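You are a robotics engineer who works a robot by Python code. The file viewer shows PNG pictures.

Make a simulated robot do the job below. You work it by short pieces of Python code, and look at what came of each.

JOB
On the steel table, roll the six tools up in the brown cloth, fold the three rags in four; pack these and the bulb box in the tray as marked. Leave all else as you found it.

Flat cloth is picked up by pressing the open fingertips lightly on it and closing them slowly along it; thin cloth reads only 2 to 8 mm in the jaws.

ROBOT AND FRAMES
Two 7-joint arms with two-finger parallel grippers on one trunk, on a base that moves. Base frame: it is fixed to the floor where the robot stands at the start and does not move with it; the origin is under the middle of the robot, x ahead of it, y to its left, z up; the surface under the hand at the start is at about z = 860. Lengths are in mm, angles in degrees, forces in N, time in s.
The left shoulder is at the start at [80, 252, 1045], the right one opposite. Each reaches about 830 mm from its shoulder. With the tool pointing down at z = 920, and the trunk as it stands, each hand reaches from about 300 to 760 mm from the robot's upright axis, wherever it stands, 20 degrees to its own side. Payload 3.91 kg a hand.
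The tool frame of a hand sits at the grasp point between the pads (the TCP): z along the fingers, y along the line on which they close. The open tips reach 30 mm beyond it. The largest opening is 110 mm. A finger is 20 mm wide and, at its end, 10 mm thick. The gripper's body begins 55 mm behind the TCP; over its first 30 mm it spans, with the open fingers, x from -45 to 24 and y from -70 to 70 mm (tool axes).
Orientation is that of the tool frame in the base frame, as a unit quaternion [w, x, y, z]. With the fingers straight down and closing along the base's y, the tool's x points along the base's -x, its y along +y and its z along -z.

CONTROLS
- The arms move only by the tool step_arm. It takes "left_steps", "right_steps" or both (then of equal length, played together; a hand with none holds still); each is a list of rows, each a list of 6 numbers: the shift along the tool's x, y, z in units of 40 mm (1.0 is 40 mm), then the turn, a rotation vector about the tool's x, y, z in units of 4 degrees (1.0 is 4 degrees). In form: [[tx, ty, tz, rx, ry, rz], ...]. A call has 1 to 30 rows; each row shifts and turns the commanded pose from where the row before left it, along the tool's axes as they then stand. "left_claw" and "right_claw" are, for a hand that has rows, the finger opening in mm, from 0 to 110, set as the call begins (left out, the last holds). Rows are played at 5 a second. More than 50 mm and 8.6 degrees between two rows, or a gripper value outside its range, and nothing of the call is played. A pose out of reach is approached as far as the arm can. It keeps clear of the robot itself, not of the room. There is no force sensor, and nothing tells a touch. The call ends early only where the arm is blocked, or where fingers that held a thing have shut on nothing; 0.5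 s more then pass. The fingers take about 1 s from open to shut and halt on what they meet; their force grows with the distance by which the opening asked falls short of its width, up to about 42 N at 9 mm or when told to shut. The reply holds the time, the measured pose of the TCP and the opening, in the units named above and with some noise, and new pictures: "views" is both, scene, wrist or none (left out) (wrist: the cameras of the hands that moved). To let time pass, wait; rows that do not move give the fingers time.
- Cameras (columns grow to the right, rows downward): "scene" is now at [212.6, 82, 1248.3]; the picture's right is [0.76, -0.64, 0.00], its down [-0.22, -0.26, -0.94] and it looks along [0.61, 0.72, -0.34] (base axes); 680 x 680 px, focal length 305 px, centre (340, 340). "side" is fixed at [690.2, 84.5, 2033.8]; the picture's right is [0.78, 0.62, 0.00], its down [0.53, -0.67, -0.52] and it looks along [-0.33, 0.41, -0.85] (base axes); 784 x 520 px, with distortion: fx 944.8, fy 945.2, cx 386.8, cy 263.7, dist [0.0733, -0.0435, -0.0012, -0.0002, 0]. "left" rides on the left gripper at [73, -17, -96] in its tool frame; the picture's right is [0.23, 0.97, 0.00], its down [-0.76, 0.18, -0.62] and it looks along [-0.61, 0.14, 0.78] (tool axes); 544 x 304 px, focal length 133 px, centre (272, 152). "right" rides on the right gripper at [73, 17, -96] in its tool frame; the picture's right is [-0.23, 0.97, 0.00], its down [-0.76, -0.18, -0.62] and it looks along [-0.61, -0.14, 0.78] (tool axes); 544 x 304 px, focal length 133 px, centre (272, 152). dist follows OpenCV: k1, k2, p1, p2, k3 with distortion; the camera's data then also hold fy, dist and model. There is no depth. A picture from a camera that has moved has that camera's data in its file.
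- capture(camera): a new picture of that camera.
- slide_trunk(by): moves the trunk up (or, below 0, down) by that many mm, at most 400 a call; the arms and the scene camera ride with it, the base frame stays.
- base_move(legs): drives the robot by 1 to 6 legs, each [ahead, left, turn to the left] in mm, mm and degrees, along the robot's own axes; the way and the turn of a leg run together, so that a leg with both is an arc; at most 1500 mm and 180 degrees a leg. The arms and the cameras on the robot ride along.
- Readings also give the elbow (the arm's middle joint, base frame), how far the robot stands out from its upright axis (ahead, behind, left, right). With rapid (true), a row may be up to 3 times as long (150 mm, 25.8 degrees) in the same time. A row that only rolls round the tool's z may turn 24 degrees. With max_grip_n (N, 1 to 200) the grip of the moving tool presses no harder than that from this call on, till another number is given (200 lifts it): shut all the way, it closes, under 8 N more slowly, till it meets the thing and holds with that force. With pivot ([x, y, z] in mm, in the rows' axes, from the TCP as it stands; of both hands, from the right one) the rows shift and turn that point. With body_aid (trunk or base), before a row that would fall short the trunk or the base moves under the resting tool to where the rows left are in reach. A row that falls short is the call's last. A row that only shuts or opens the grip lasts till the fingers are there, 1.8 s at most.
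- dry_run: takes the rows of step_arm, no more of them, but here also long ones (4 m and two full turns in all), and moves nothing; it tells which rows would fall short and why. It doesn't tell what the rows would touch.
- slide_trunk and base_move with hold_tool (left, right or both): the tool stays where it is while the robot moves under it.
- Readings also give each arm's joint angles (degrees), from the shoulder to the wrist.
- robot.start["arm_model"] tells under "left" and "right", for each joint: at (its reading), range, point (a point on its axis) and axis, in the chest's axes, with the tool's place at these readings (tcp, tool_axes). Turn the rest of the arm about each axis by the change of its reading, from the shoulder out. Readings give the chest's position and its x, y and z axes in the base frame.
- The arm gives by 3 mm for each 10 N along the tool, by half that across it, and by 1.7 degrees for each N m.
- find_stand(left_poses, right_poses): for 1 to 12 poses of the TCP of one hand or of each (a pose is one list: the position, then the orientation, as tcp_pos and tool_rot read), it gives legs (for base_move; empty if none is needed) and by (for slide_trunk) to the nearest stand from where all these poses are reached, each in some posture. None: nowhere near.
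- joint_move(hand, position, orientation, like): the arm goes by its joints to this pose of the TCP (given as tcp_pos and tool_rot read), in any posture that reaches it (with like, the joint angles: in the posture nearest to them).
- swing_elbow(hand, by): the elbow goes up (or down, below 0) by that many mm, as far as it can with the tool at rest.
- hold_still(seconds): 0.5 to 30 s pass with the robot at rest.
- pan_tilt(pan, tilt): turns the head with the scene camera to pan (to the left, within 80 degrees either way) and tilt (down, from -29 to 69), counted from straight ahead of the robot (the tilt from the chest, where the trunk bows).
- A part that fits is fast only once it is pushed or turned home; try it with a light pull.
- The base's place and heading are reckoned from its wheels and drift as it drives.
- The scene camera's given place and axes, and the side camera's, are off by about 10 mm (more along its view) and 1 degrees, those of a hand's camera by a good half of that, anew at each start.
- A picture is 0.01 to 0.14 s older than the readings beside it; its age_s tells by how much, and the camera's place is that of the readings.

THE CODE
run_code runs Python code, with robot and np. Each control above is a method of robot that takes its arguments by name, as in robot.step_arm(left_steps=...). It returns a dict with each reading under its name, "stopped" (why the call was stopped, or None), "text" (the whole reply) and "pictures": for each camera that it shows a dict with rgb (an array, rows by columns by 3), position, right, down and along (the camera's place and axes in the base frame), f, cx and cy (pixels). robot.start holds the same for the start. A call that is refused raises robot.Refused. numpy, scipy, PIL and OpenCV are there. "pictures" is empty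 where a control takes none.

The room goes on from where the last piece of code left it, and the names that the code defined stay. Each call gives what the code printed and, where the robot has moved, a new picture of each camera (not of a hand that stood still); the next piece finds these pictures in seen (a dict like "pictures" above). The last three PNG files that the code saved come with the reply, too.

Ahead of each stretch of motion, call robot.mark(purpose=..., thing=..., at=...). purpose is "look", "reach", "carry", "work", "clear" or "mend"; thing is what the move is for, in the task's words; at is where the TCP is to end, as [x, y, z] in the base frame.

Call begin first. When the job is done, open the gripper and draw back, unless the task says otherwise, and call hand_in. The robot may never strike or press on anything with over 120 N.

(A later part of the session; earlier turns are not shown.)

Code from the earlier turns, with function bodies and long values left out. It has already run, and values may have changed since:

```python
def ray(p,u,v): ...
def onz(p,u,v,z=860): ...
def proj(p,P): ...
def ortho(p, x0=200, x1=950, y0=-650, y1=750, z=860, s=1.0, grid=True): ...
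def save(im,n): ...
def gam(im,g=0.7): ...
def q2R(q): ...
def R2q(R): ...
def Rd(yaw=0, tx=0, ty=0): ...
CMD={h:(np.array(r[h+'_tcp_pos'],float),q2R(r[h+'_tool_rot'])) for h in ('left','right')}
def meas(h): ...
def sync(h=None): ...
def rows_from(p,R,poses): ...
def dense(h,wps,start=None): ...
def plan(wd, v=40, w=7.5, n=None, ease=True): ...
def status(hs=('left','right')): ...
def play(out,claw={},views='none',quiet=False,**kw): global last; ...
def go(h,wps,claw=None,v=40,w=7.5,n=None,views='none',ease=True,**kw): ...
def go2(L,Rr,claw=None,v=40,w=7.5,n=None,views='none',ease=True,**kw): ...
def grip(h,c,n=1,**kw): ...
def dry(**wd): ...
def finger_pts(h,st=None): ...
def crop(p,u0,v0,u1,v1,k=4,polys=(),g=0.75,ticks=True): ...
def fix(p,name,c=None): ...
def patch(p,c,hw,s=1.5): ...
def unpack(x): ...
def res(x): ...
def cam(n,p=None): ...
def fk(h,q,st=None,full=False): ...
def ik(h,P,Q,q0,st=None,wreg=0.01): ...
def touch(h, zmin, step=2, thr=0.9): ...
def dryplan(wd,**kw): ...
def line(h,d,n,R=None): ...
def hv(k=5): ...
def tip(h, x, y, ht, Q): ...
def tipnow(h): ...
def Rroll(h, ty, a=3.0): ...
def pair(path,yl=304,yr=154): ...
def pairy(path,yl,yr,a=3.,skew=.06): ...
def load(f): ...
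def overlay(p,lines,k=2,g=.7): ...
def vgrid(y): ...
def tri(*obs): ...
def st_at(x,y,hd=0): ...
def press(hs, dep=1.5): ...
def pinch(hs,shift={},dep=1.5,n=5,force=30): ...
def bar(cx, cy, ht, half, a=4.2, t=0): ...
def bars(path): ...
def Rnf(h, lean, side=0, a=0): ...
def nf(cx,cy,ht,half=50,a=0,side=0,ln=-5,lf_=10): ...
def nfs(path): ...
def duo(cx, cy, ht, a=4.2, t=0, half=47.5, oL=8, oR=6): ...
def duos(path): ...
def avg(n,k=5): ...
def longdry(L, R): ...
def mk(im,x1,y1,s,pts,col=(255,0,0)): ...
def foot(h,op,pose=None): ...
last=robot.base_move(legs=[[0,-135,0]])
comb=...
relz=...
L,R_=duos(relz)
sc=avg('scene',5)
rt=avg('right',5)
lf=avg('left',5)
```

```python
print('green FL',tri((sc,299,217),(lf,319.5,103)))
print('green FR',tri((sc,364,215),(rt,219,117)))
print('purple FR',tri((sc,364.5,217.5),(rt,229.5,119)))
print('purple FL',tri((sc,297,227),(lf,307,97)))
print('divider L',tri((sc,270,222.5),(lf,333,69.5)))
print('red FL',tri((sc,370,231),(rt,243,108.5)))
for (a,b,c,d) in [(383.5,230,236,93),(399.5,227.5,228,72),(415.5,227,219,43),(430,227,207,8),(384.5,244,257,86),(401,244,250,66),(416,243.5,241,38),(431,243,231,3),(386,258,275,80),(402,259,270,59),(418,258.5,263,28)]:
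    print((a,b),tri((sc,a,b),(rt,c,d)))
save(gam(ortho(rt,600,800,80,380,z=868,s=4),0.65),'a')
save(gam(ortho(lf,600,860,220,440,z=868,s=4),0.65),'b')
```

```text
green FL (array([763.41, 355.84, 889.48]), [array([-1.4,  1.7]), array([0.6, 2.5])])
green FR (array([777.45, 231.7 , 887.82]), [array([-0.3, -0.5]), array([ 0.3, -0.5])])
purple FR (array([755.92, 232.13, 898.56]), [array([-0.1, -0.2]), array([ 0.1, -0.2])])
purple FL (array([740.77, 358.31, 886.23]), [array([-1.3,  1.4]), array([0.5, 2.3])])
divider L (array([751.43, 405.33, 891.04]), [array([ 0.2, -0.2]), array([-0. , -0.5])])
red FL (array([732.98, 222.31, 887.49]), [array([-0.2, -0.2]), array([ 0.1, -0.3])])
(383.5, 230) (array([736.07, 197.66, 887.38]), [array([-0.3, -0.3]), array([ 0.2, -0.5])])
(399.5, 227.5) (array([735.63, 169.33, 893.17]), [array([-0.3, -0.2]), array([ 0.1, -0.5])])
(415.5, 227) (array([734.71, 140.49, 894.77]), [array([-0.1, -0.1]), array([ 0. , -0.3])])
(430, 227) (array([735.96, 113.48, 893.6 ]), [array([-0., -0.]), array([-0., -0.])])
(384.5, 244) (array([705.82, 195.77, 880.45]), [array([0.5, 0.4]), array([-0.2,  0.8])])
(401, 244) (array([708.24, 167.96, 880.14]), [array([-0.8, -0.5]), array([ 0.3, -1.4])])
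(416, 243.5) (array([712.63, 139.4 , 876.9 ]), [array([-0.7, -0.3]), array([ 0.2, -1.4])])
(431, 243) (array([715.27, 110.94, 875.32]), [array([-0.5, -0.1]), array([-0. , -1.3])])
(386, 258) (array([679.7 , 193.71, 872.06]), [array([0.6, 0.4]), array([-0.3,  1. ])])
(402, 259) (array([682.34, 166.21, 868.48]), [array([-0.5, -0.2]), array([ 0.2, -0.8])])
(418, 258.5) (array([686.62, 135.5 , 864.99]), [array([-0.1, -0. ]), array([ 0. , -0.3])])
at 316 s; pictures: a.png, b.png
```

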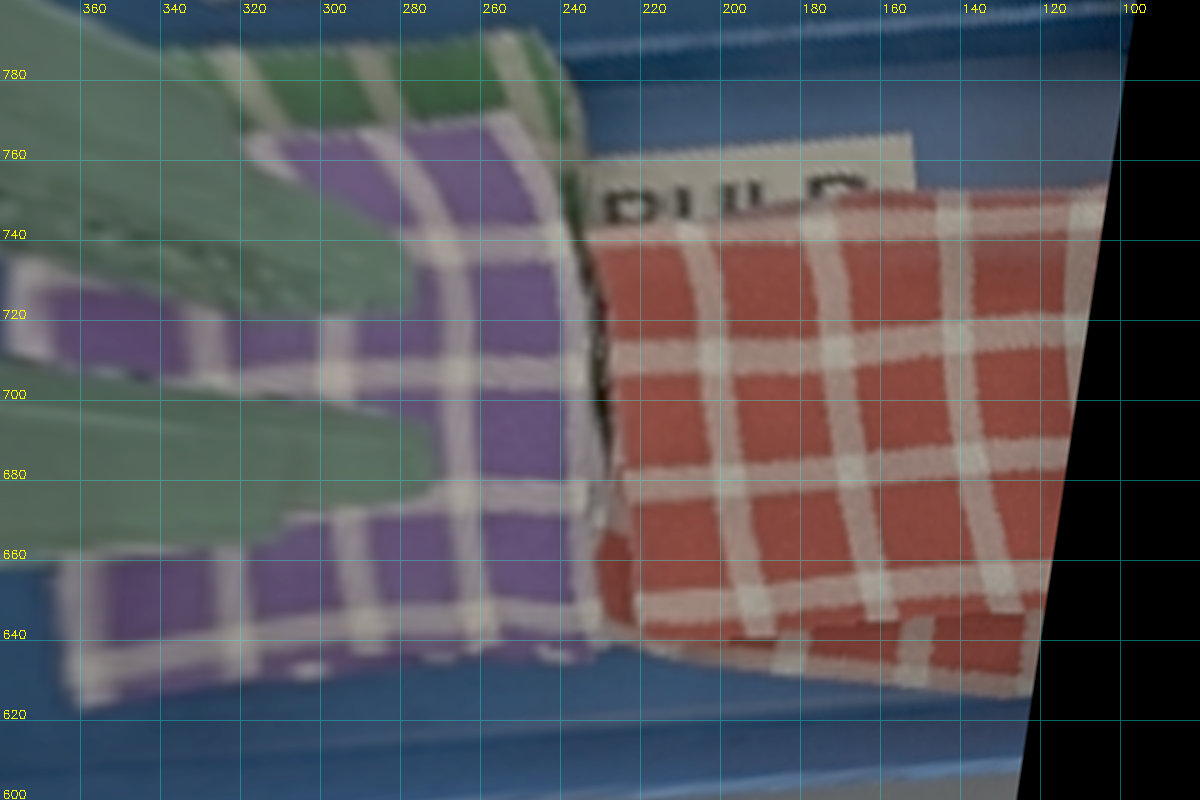

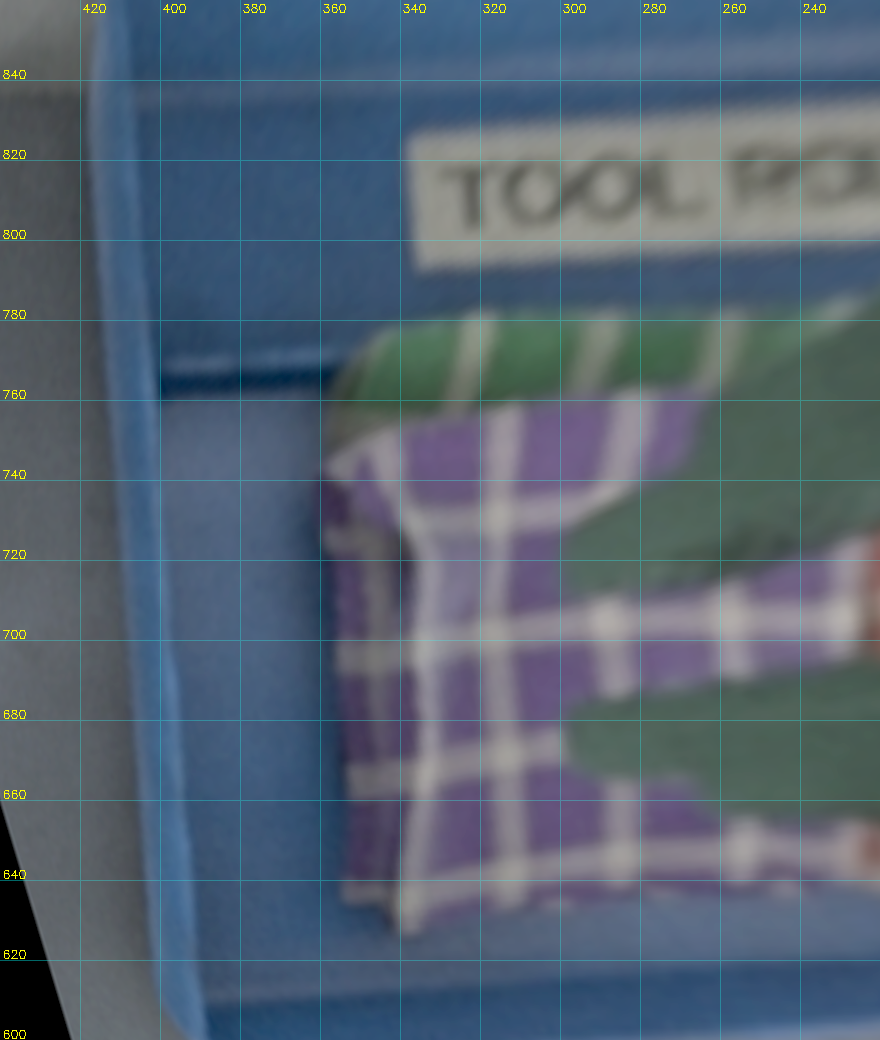

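```python
save(gam(crop(sc,275,310,485,405,7),0.7),'a')
save(np.hstack([gam(crop(rt,340,0,540,170,4),0.6),gam(crop(lf,40,10,240,180,4),0.6)]),'b')
save(gam(ortho(sc,400,560,60,400,z=880,s=4),0.7),'c')
```

```text
at 316 s; pictures: a.png, b.png, c.png
```

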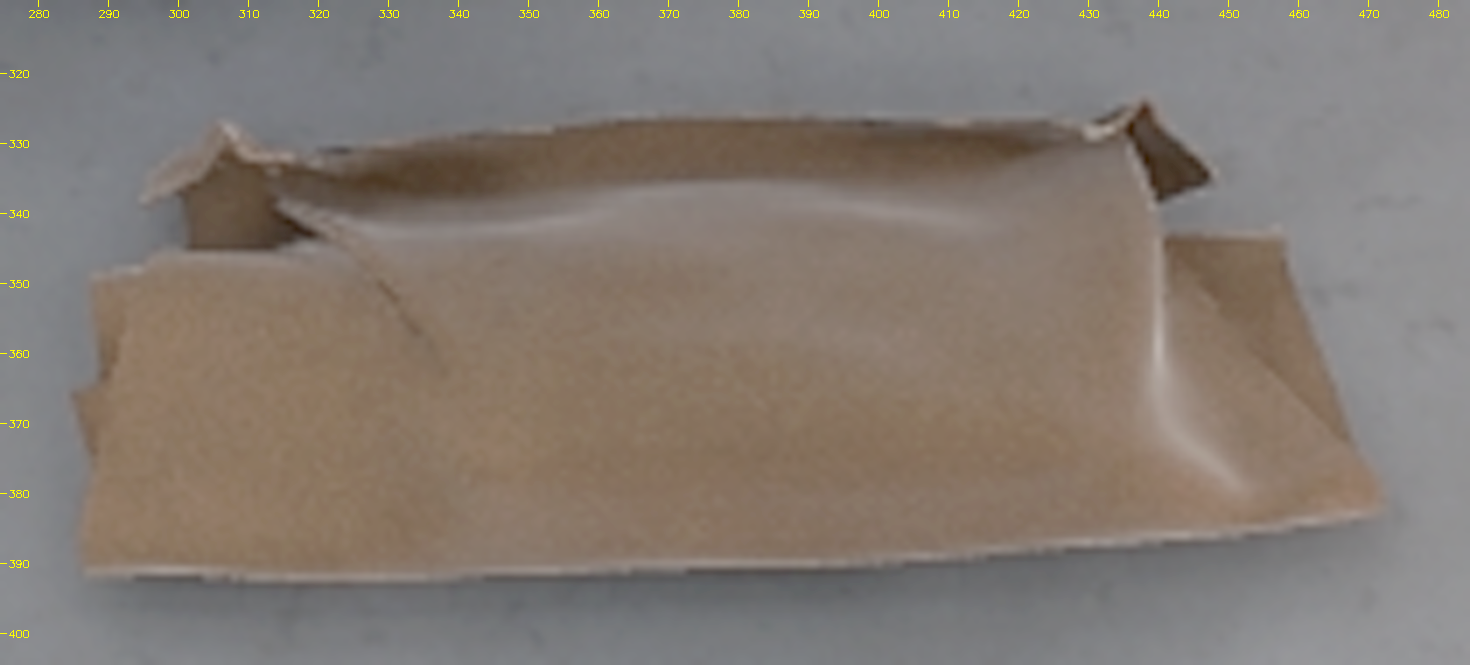

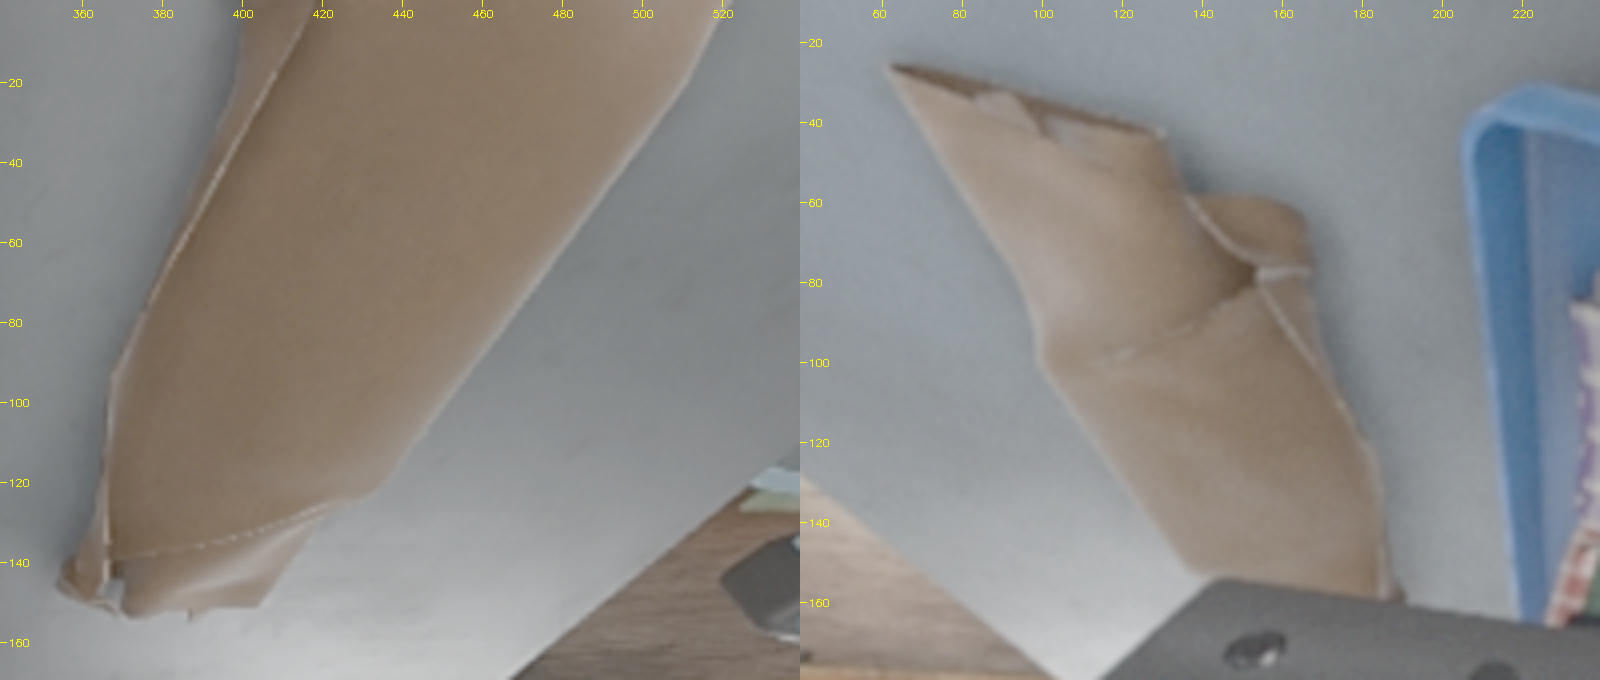

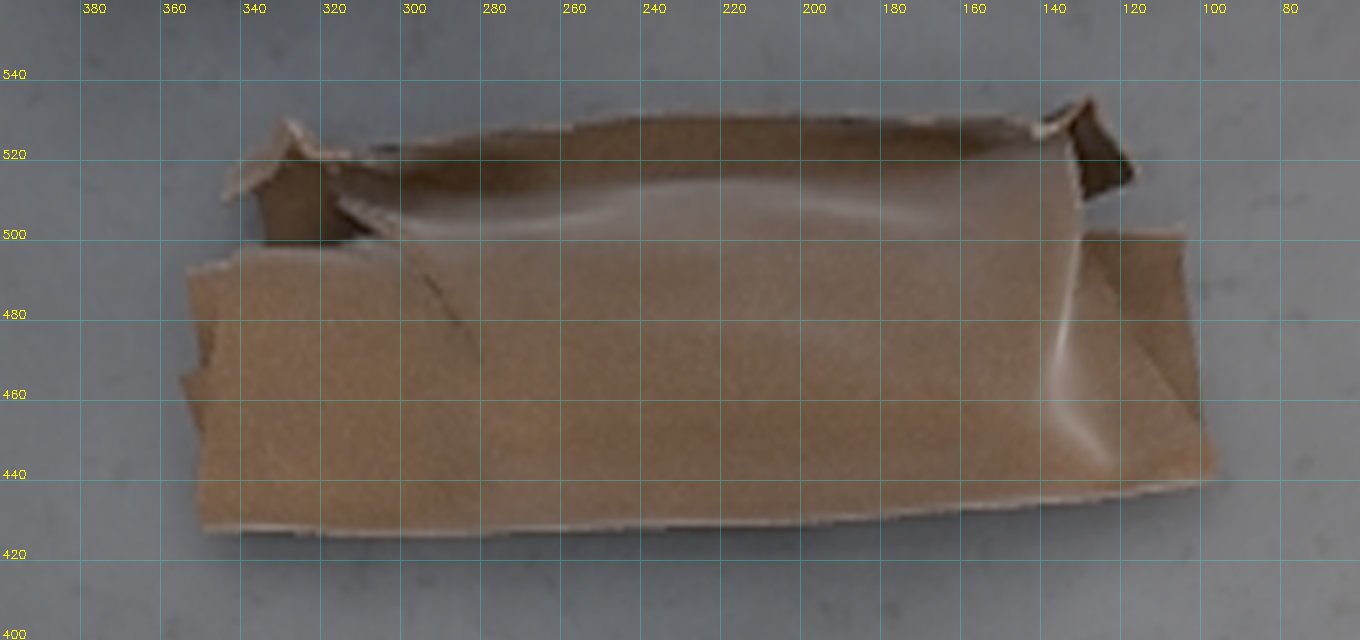

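```python
for uv in [(270,229),(270,275),(273,202),(425,194.5),(434,221),(270,222.5),(437,213.5)]:
    print(uv,np.round(onz(sc,uv[0],uv[1],863),0),np.round(onz(sc,uv[0],uv[1],880),0))
print('tail L',tri((sc,307,327),(lf,155,77)))
print('near-left corner',tri((sc,286,391.5),(lf,61.5,26)))
print('far-left corner',tri((sc,287.5,349),(lf,131,43)))
def tcpP(x,y,z,Q): return (np.array([x,y,z],float),Q)
RQ=lambda t,a=3: Rroll('right',t,a)
R_reach=[tip('right',590,222,108,RQ(-3)),tip('right',480,226,78,RQ(-3)),tip('right',463.5,227,48,RQ(-3))]
L_reach=[tip('left',585,450,112,Rd(-70)),tip('left',445,590,92,Rd(-47)),tip('left',415.5,616,62,Rd(-42.3))]
dryplan({'left':L_reach,'right':R_reach},v=40)
R_c=[tip('right',463.5,227,3,RQ(-3)),tip('right',470,229,60,RQ(-5)),tip('right',560,238,100,RQ(-14,3.6)),tip('right',700,246,98,RQ(-30,4.2)),tip('right',790,250,62,RQ(-40,4.2)),tip('right',820,252,28,RQ(-42,4.2))]
print(robot.dry_run(right_steps=rows_from(*CMD['right'],R_reach+R_c))['text'])
print(robot.dry_run(left_steps=rows_from(*CMD['left'],L_reach+[tip('left',415.5,616,14,Rd(-42.3)),tip('left',430,600,80,Rd(-48)),tip('left',690,378,85,Rd(-85.8)),tip('left',705,378,17,Rd(-85.8))]))['text'])
```

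```text
(270, 229) [767. 413. 863.] [747. 407. 880.]
(270, 275) [649. 400. 863.] [634. 395. 880.]
(273, 202) [849. 416. 863.] [825. 410. 880.]
(425, 194.5) [874.  95. 863.] [850. 103. 880.]
(434, 221) [790.  89. 863.] [769.  97. 880.]
(270, 222.5) [785. 415. 863.] [765. 409. 880.]
(437, 213.5) [813.  80. 863.] [791.  88. 880.]
tail L (array([528.81, 327.85, 881.19]), [array([-0.6,  0.3]), array([0.5, 0.8])])
near-left corner (array([433.76, 352.44, 863.72]), [array([ 0.5, -0.2]), array([-0.8, -0.8])])
far-left corner (array([501.44, 356.17, 863.49]), [array([ 0.3, -0.1]), array([-0.4, -0.6])])
dry: every row is in reach
every row is in reach
every row is in reach
at 316 s; pictures: scene, side
```

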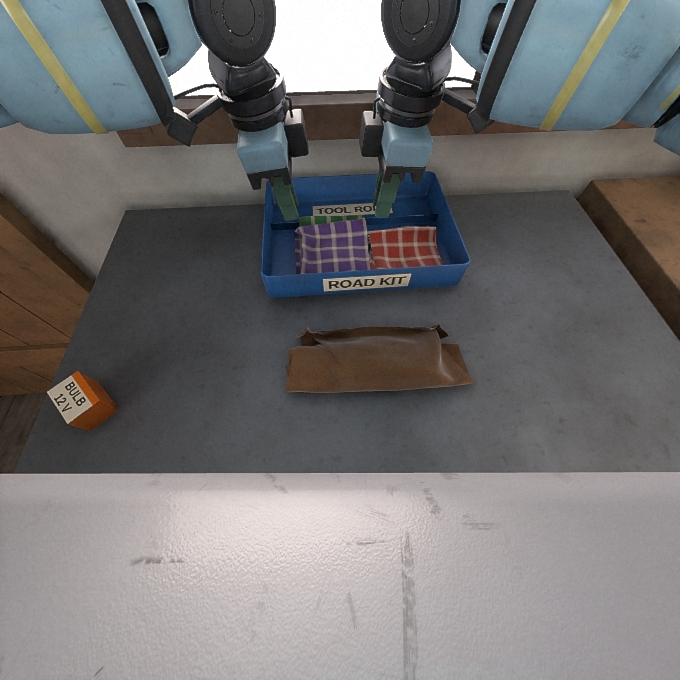

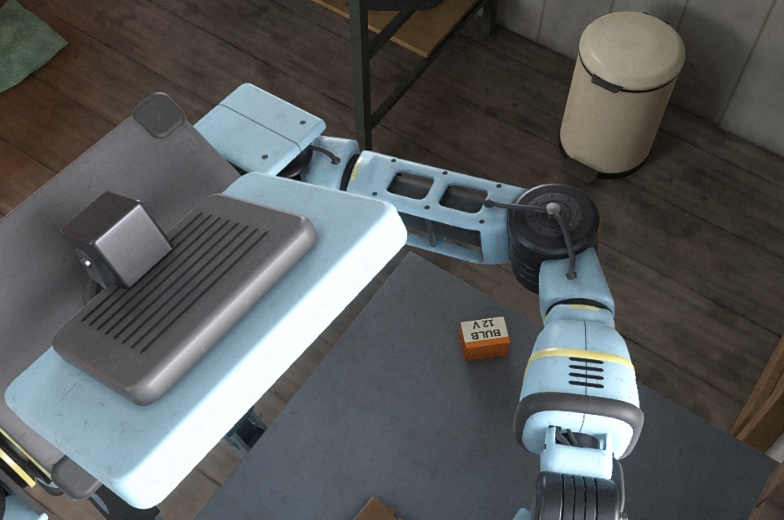

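```python
robot.mark(purpose='reach',thing='tool roll and bulb box',at=[463,227,897])
go2(L_reach,R_reach,claw=(85,84),v=40)
sc=avg('scene',3); rt=avg('right',5); lf=avg('left',5)
F=foot('left',85)+foot('right',84)
save(np.hstack([mk(gam(ortho(lf,350,480,550,690,z=902,s=5),0.7),480,690,5,F),mk(gam(ortho(rt,410,540,150,310,z=880,s=5),0.7),540,310,5,F)]),'a')
save(gam(crop(rt,130,0,420,200,5),0.7),'b')
```

```text
left tcp [414.7 614.6 950.3] d [-0.8 -1.4  0.8] drot [ 0.   0.1 -0. ] grip 85.0 j [130.2, 83.6, -97.3, 140.6, 94.3, -91.9, 14.7]
right tcp [461.7 225.6 942.3] d [-0.2 -1.3  0.3] drot [0.  0.  0.1] grip 84.4 j [126.3, 23.7, -95.2, 123.4, 92.0, -84.7, 6.4]
at 318 s; pictures: scene, right, left, side, a.png, b.png
```

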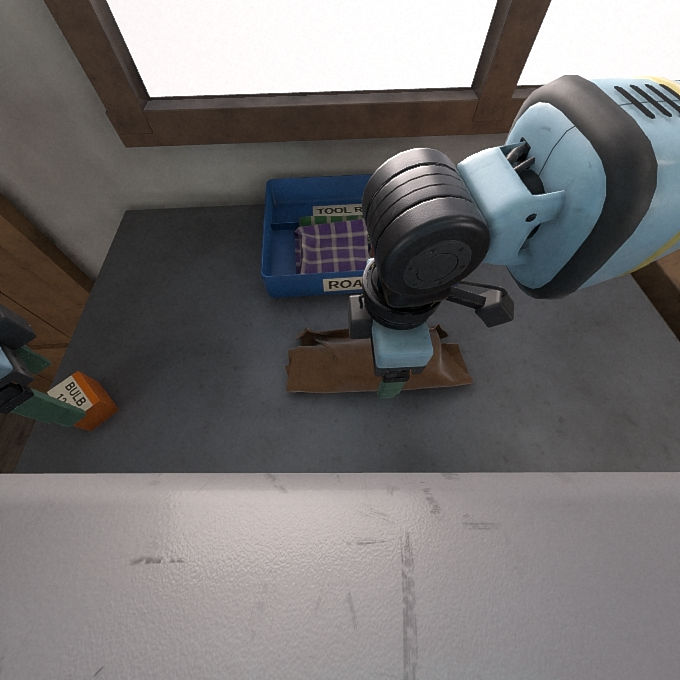

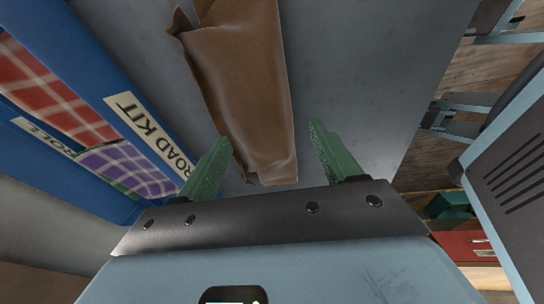

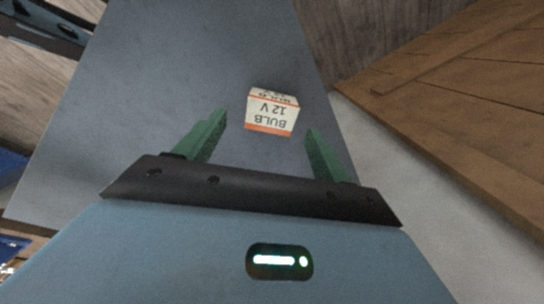

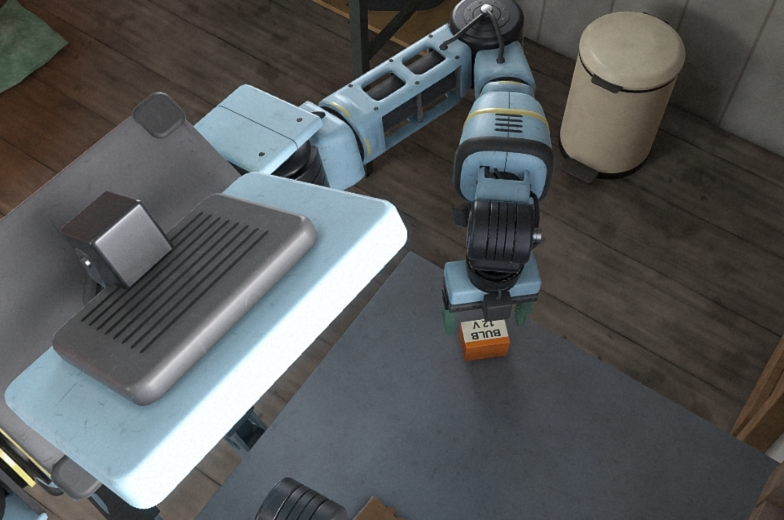

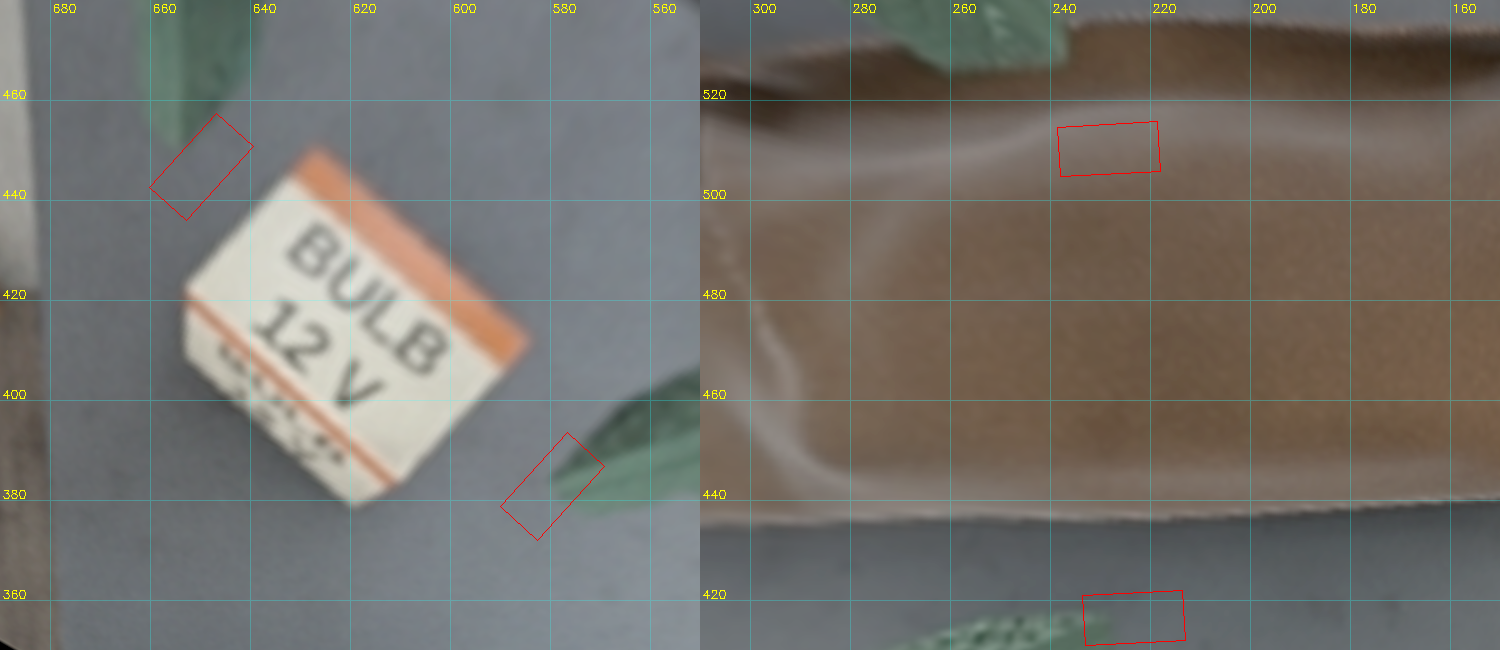

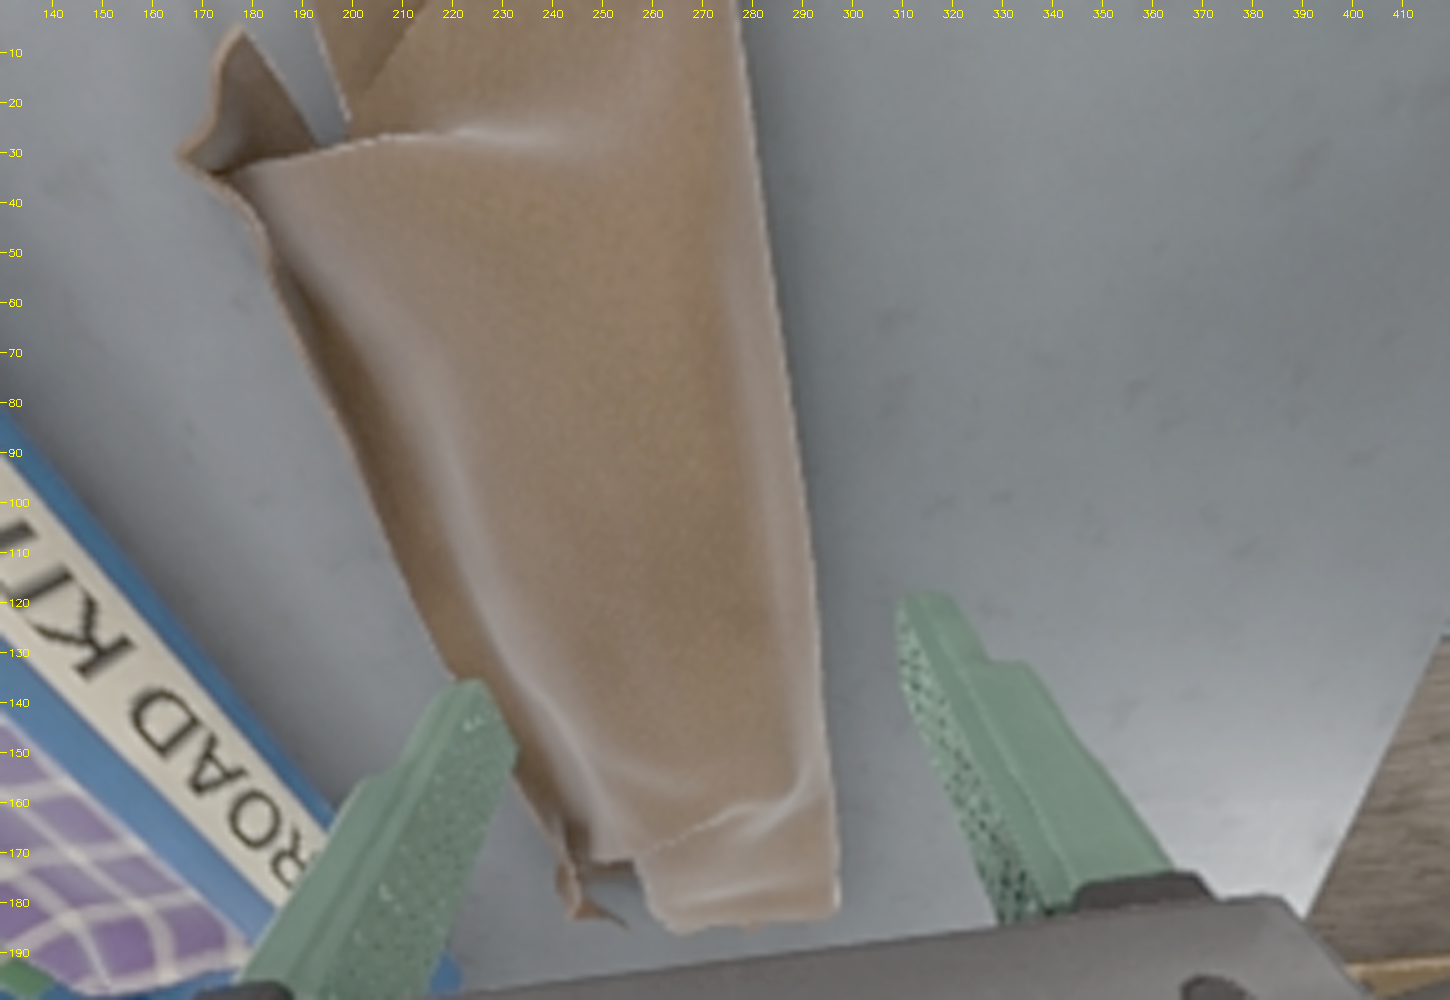

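```python
go2([tip('left',416.7,618.8,42,Rd(-42.3)),tip('left',416.7,618.8,15,Rd(-42.3))],[tip('right',469.5,228,36,RQ(-2)),tip('right',469.5,228,6,RQ(-2))],v=16)
rt=avg('right',3); sc=avg('scene',3)
save(gam(crop(rt,130,0,420,200,4),0.7),'b')
```

```text
left tcp [416.8 617.8 903.5] d [ 0.1 -1.   1. ] drot [ 0.1  0.1 -0.2] grip 85.0 j [128.7, 83.6, -106.4, 140.0, 86.0, -85.4, 14.1]
right tcp [468.3 226.6 900.2] d [-0.2 -1.3  0.2] drot [ 0.1 -0.1  0. ] grip 84.4 j [122.7, 23.1, -99.4, 121.4, 87.2, -81.5, 5.4]
at 320 s; pictures: scene, right, left, side, b.png
```

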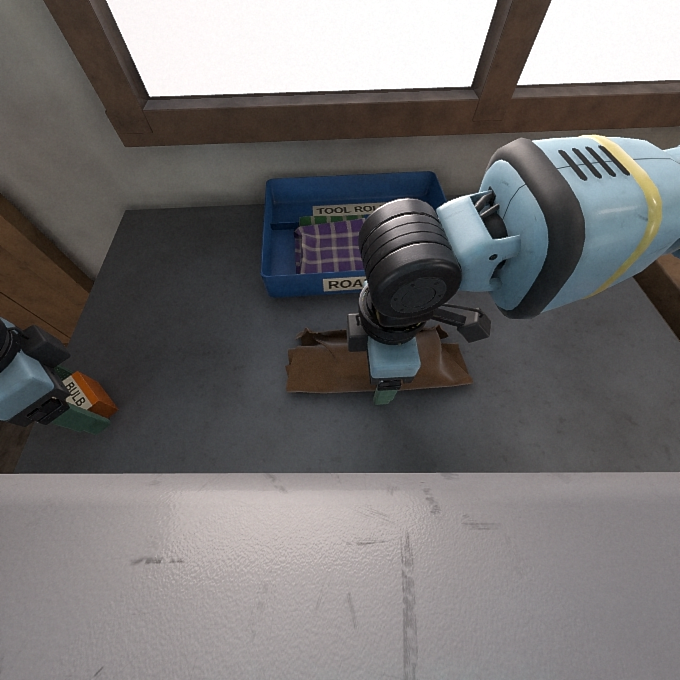

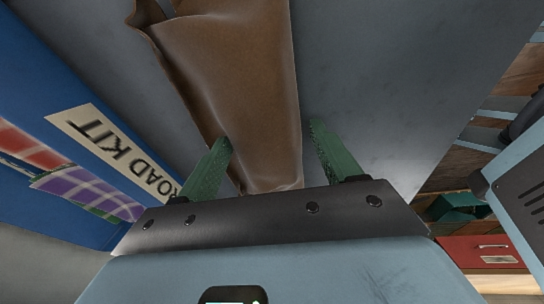

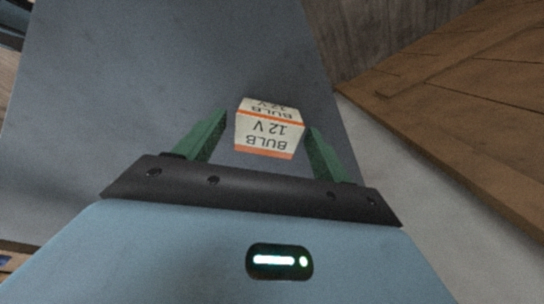

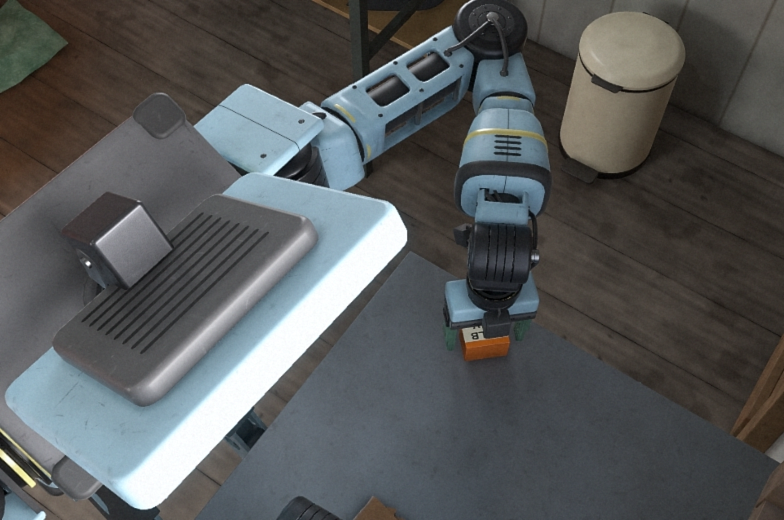

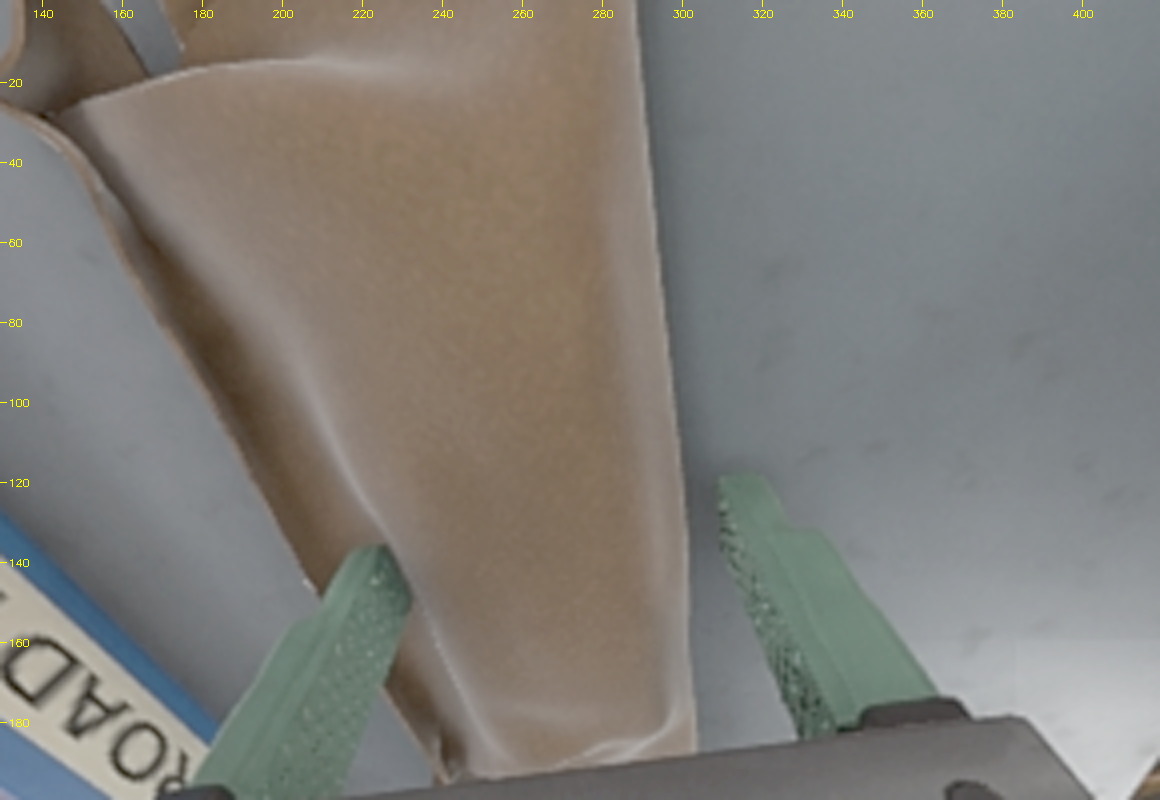

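```python
robot.mark(purpose='reach',thing='tool roll and bulb box',at=[468,228,898])
P=tip('right',469,228,4,RQ(-2))
play({'left':[CMD['left']]*8,'right':[P]*8},{'left':0,'right':0},max_grip_n=7)
grip('right',0,n=1,max_grip_n=28)
rt=avg('right',3); sc=avg('scene',3)
save(gam(crop(rt,130,0,420,200,4),0.7),'b')
save(gam(crop(sc,275,310,485,415,6),0.7),'a')
```

```text
left tcp [416.8 617.7 903.2] d [ 0.1 -1.1  0.7] drot [ 0.1  0.1 -0.2] grip 59.1 j [128.6, 83.6, -106.4, 140.0, 85.9, -85.3, 14.1]
right tcp [468.3 226.7 898.3] d [ 0.3 -1.2  0.3] drot [ 0.1 -0.1  0. ] grip 55.2 j [122.4, 23.1, -99.5, 121.4, 86.8, -81.4, 5.5]
right tcp [468.1 226.9 901. ] d [ 0.1 -1.   3. ] drot [ 0.  -0.2 -0.2] grip 30.2 j [122.6, 23.0, -99.3, 121.4, 87.2, -81.7, 5.7]
at 325 s; pictures: scene, right, left, side, b.png, a.png
```

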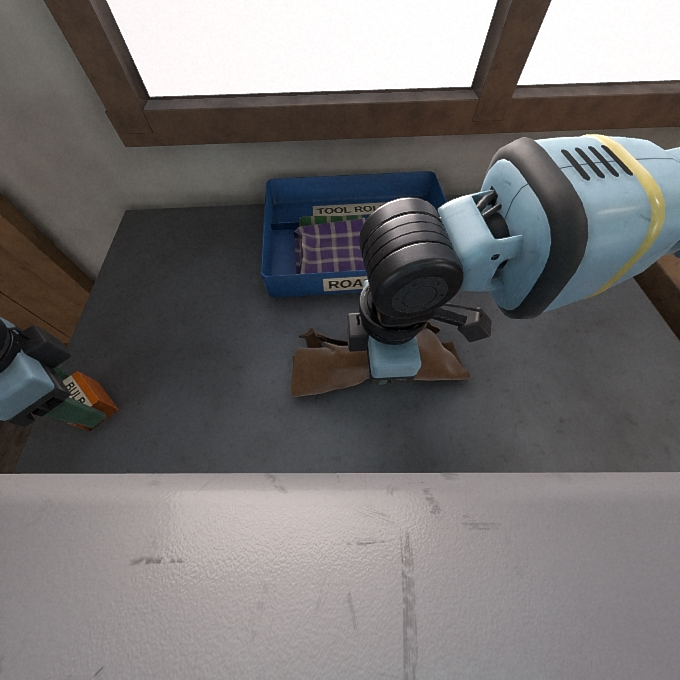

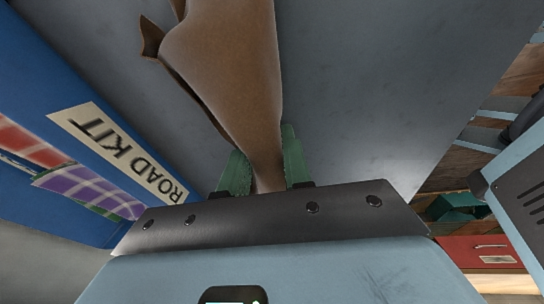

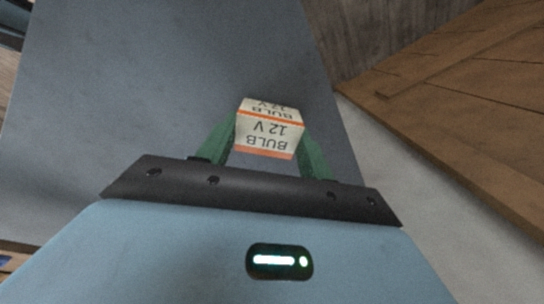

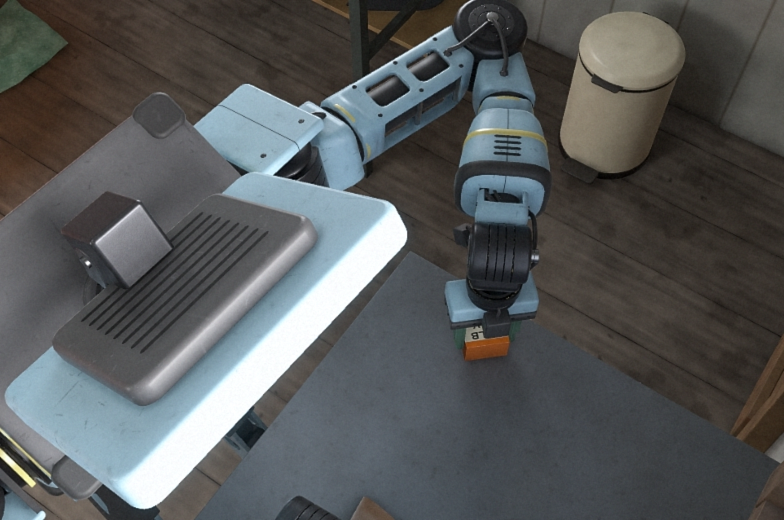

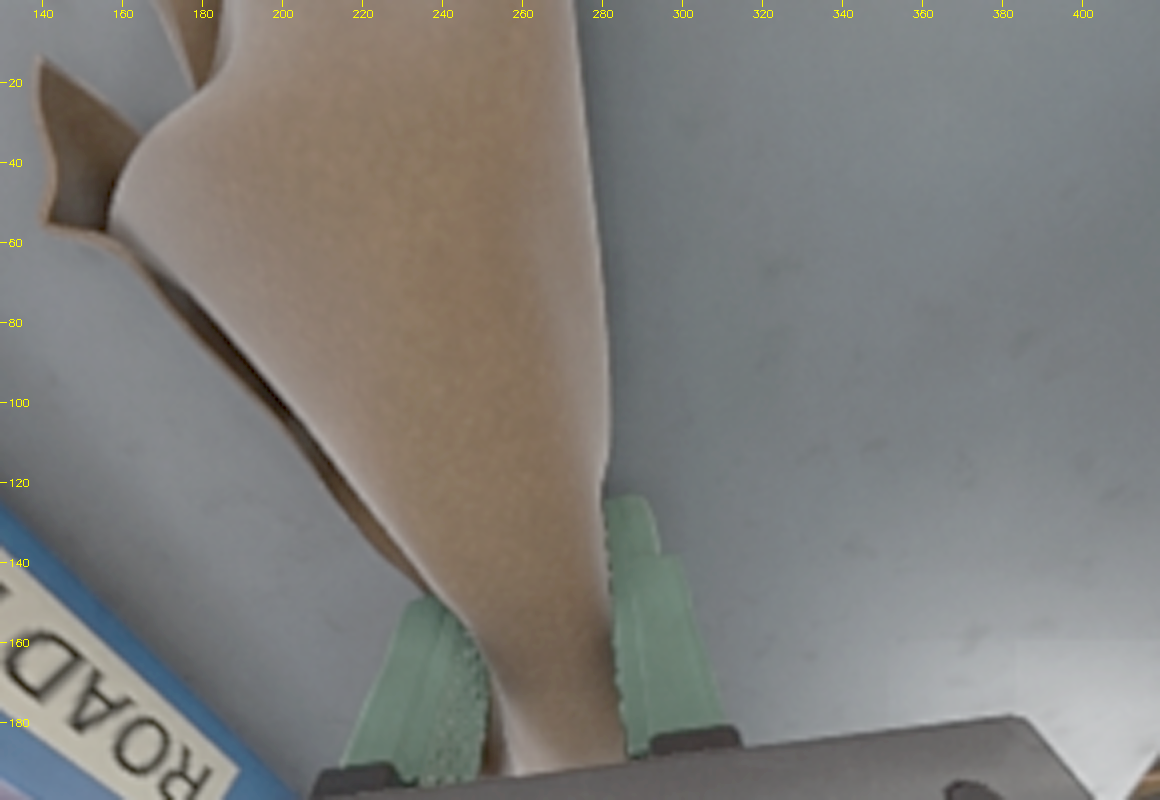

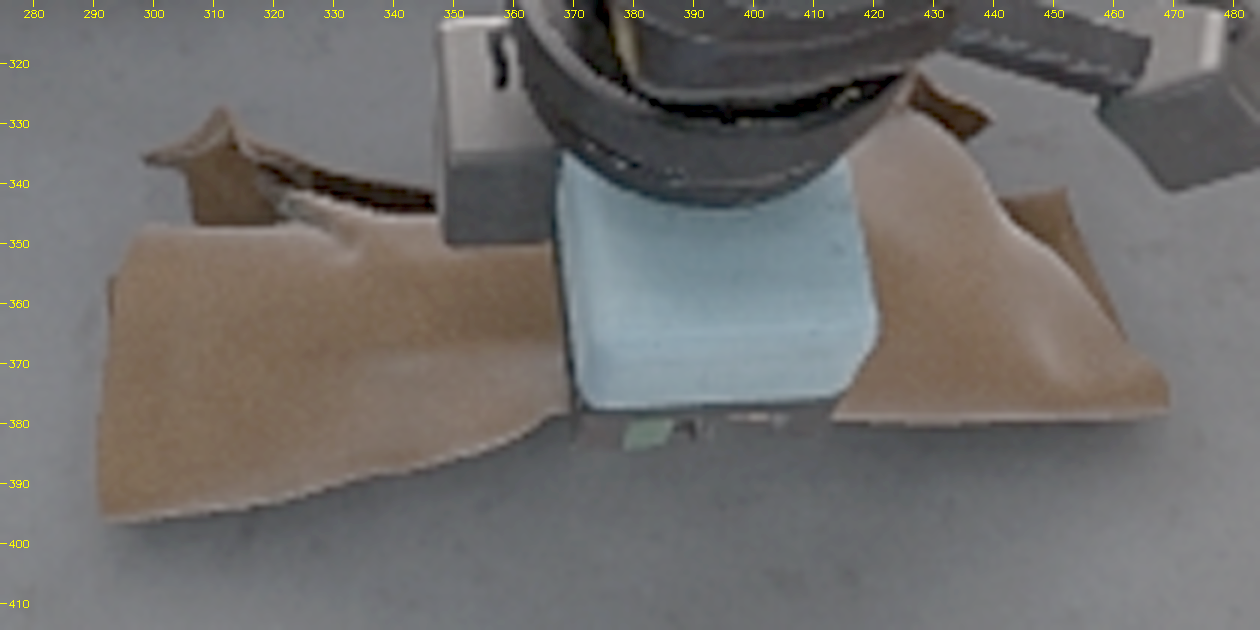

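```python
robot.mark(purpose='carry',thing='tool roll',at=[790,252,915])
R_c=[tip('right',469,228,22,RQ(-2)),tip('right',476,230,72,RQ(-5)),tip('right',560,238,102,RQ(-13,3.6)),tip('right',690,247,104,RQ(-28,4.2))]
L_c=[tip('left',416.7,618.8,32,Rd(-42.3)),tip('left',425,610,75,Rd(-45)),tip('left',500,560,100,Rd(-62)),tip('left',590,505,102,Rd(-80))]
if dryplan({'left':L_c,'right':R_c},v=24,w=5): go2(L_c,R_c,v=24,w=5)
rt=avg('right',3); sc=avg('scene',3); lf=avg('left',3)
save(gam(crop(rt,100,0,420,200,4),0.7),'b')
save(gam(crop(sc,230,110,490,310,5),0.7),'a')
```

```text
dry: every row is in reach
left tcp [589.8 503.6 990.2] d [-0.2 -1.4  0.7] drot [ 0.2 -0.1 -0.1] grip 59.1 j [130.5, 46.3, -95.6, 104.9, 98.9, -91.3, -21.9]
right tcp [676.3 244.5 994. ] d [ 0.3 -1.5 -0.5] drot [-0.2  0.2 -0.1] grip 28.1 j [129.2, 17.8, -96.8, 93.3, 73.4, -77.7, -15.7]
at 329 s; pictures: scene, right, left, side, b.png, a.png
```

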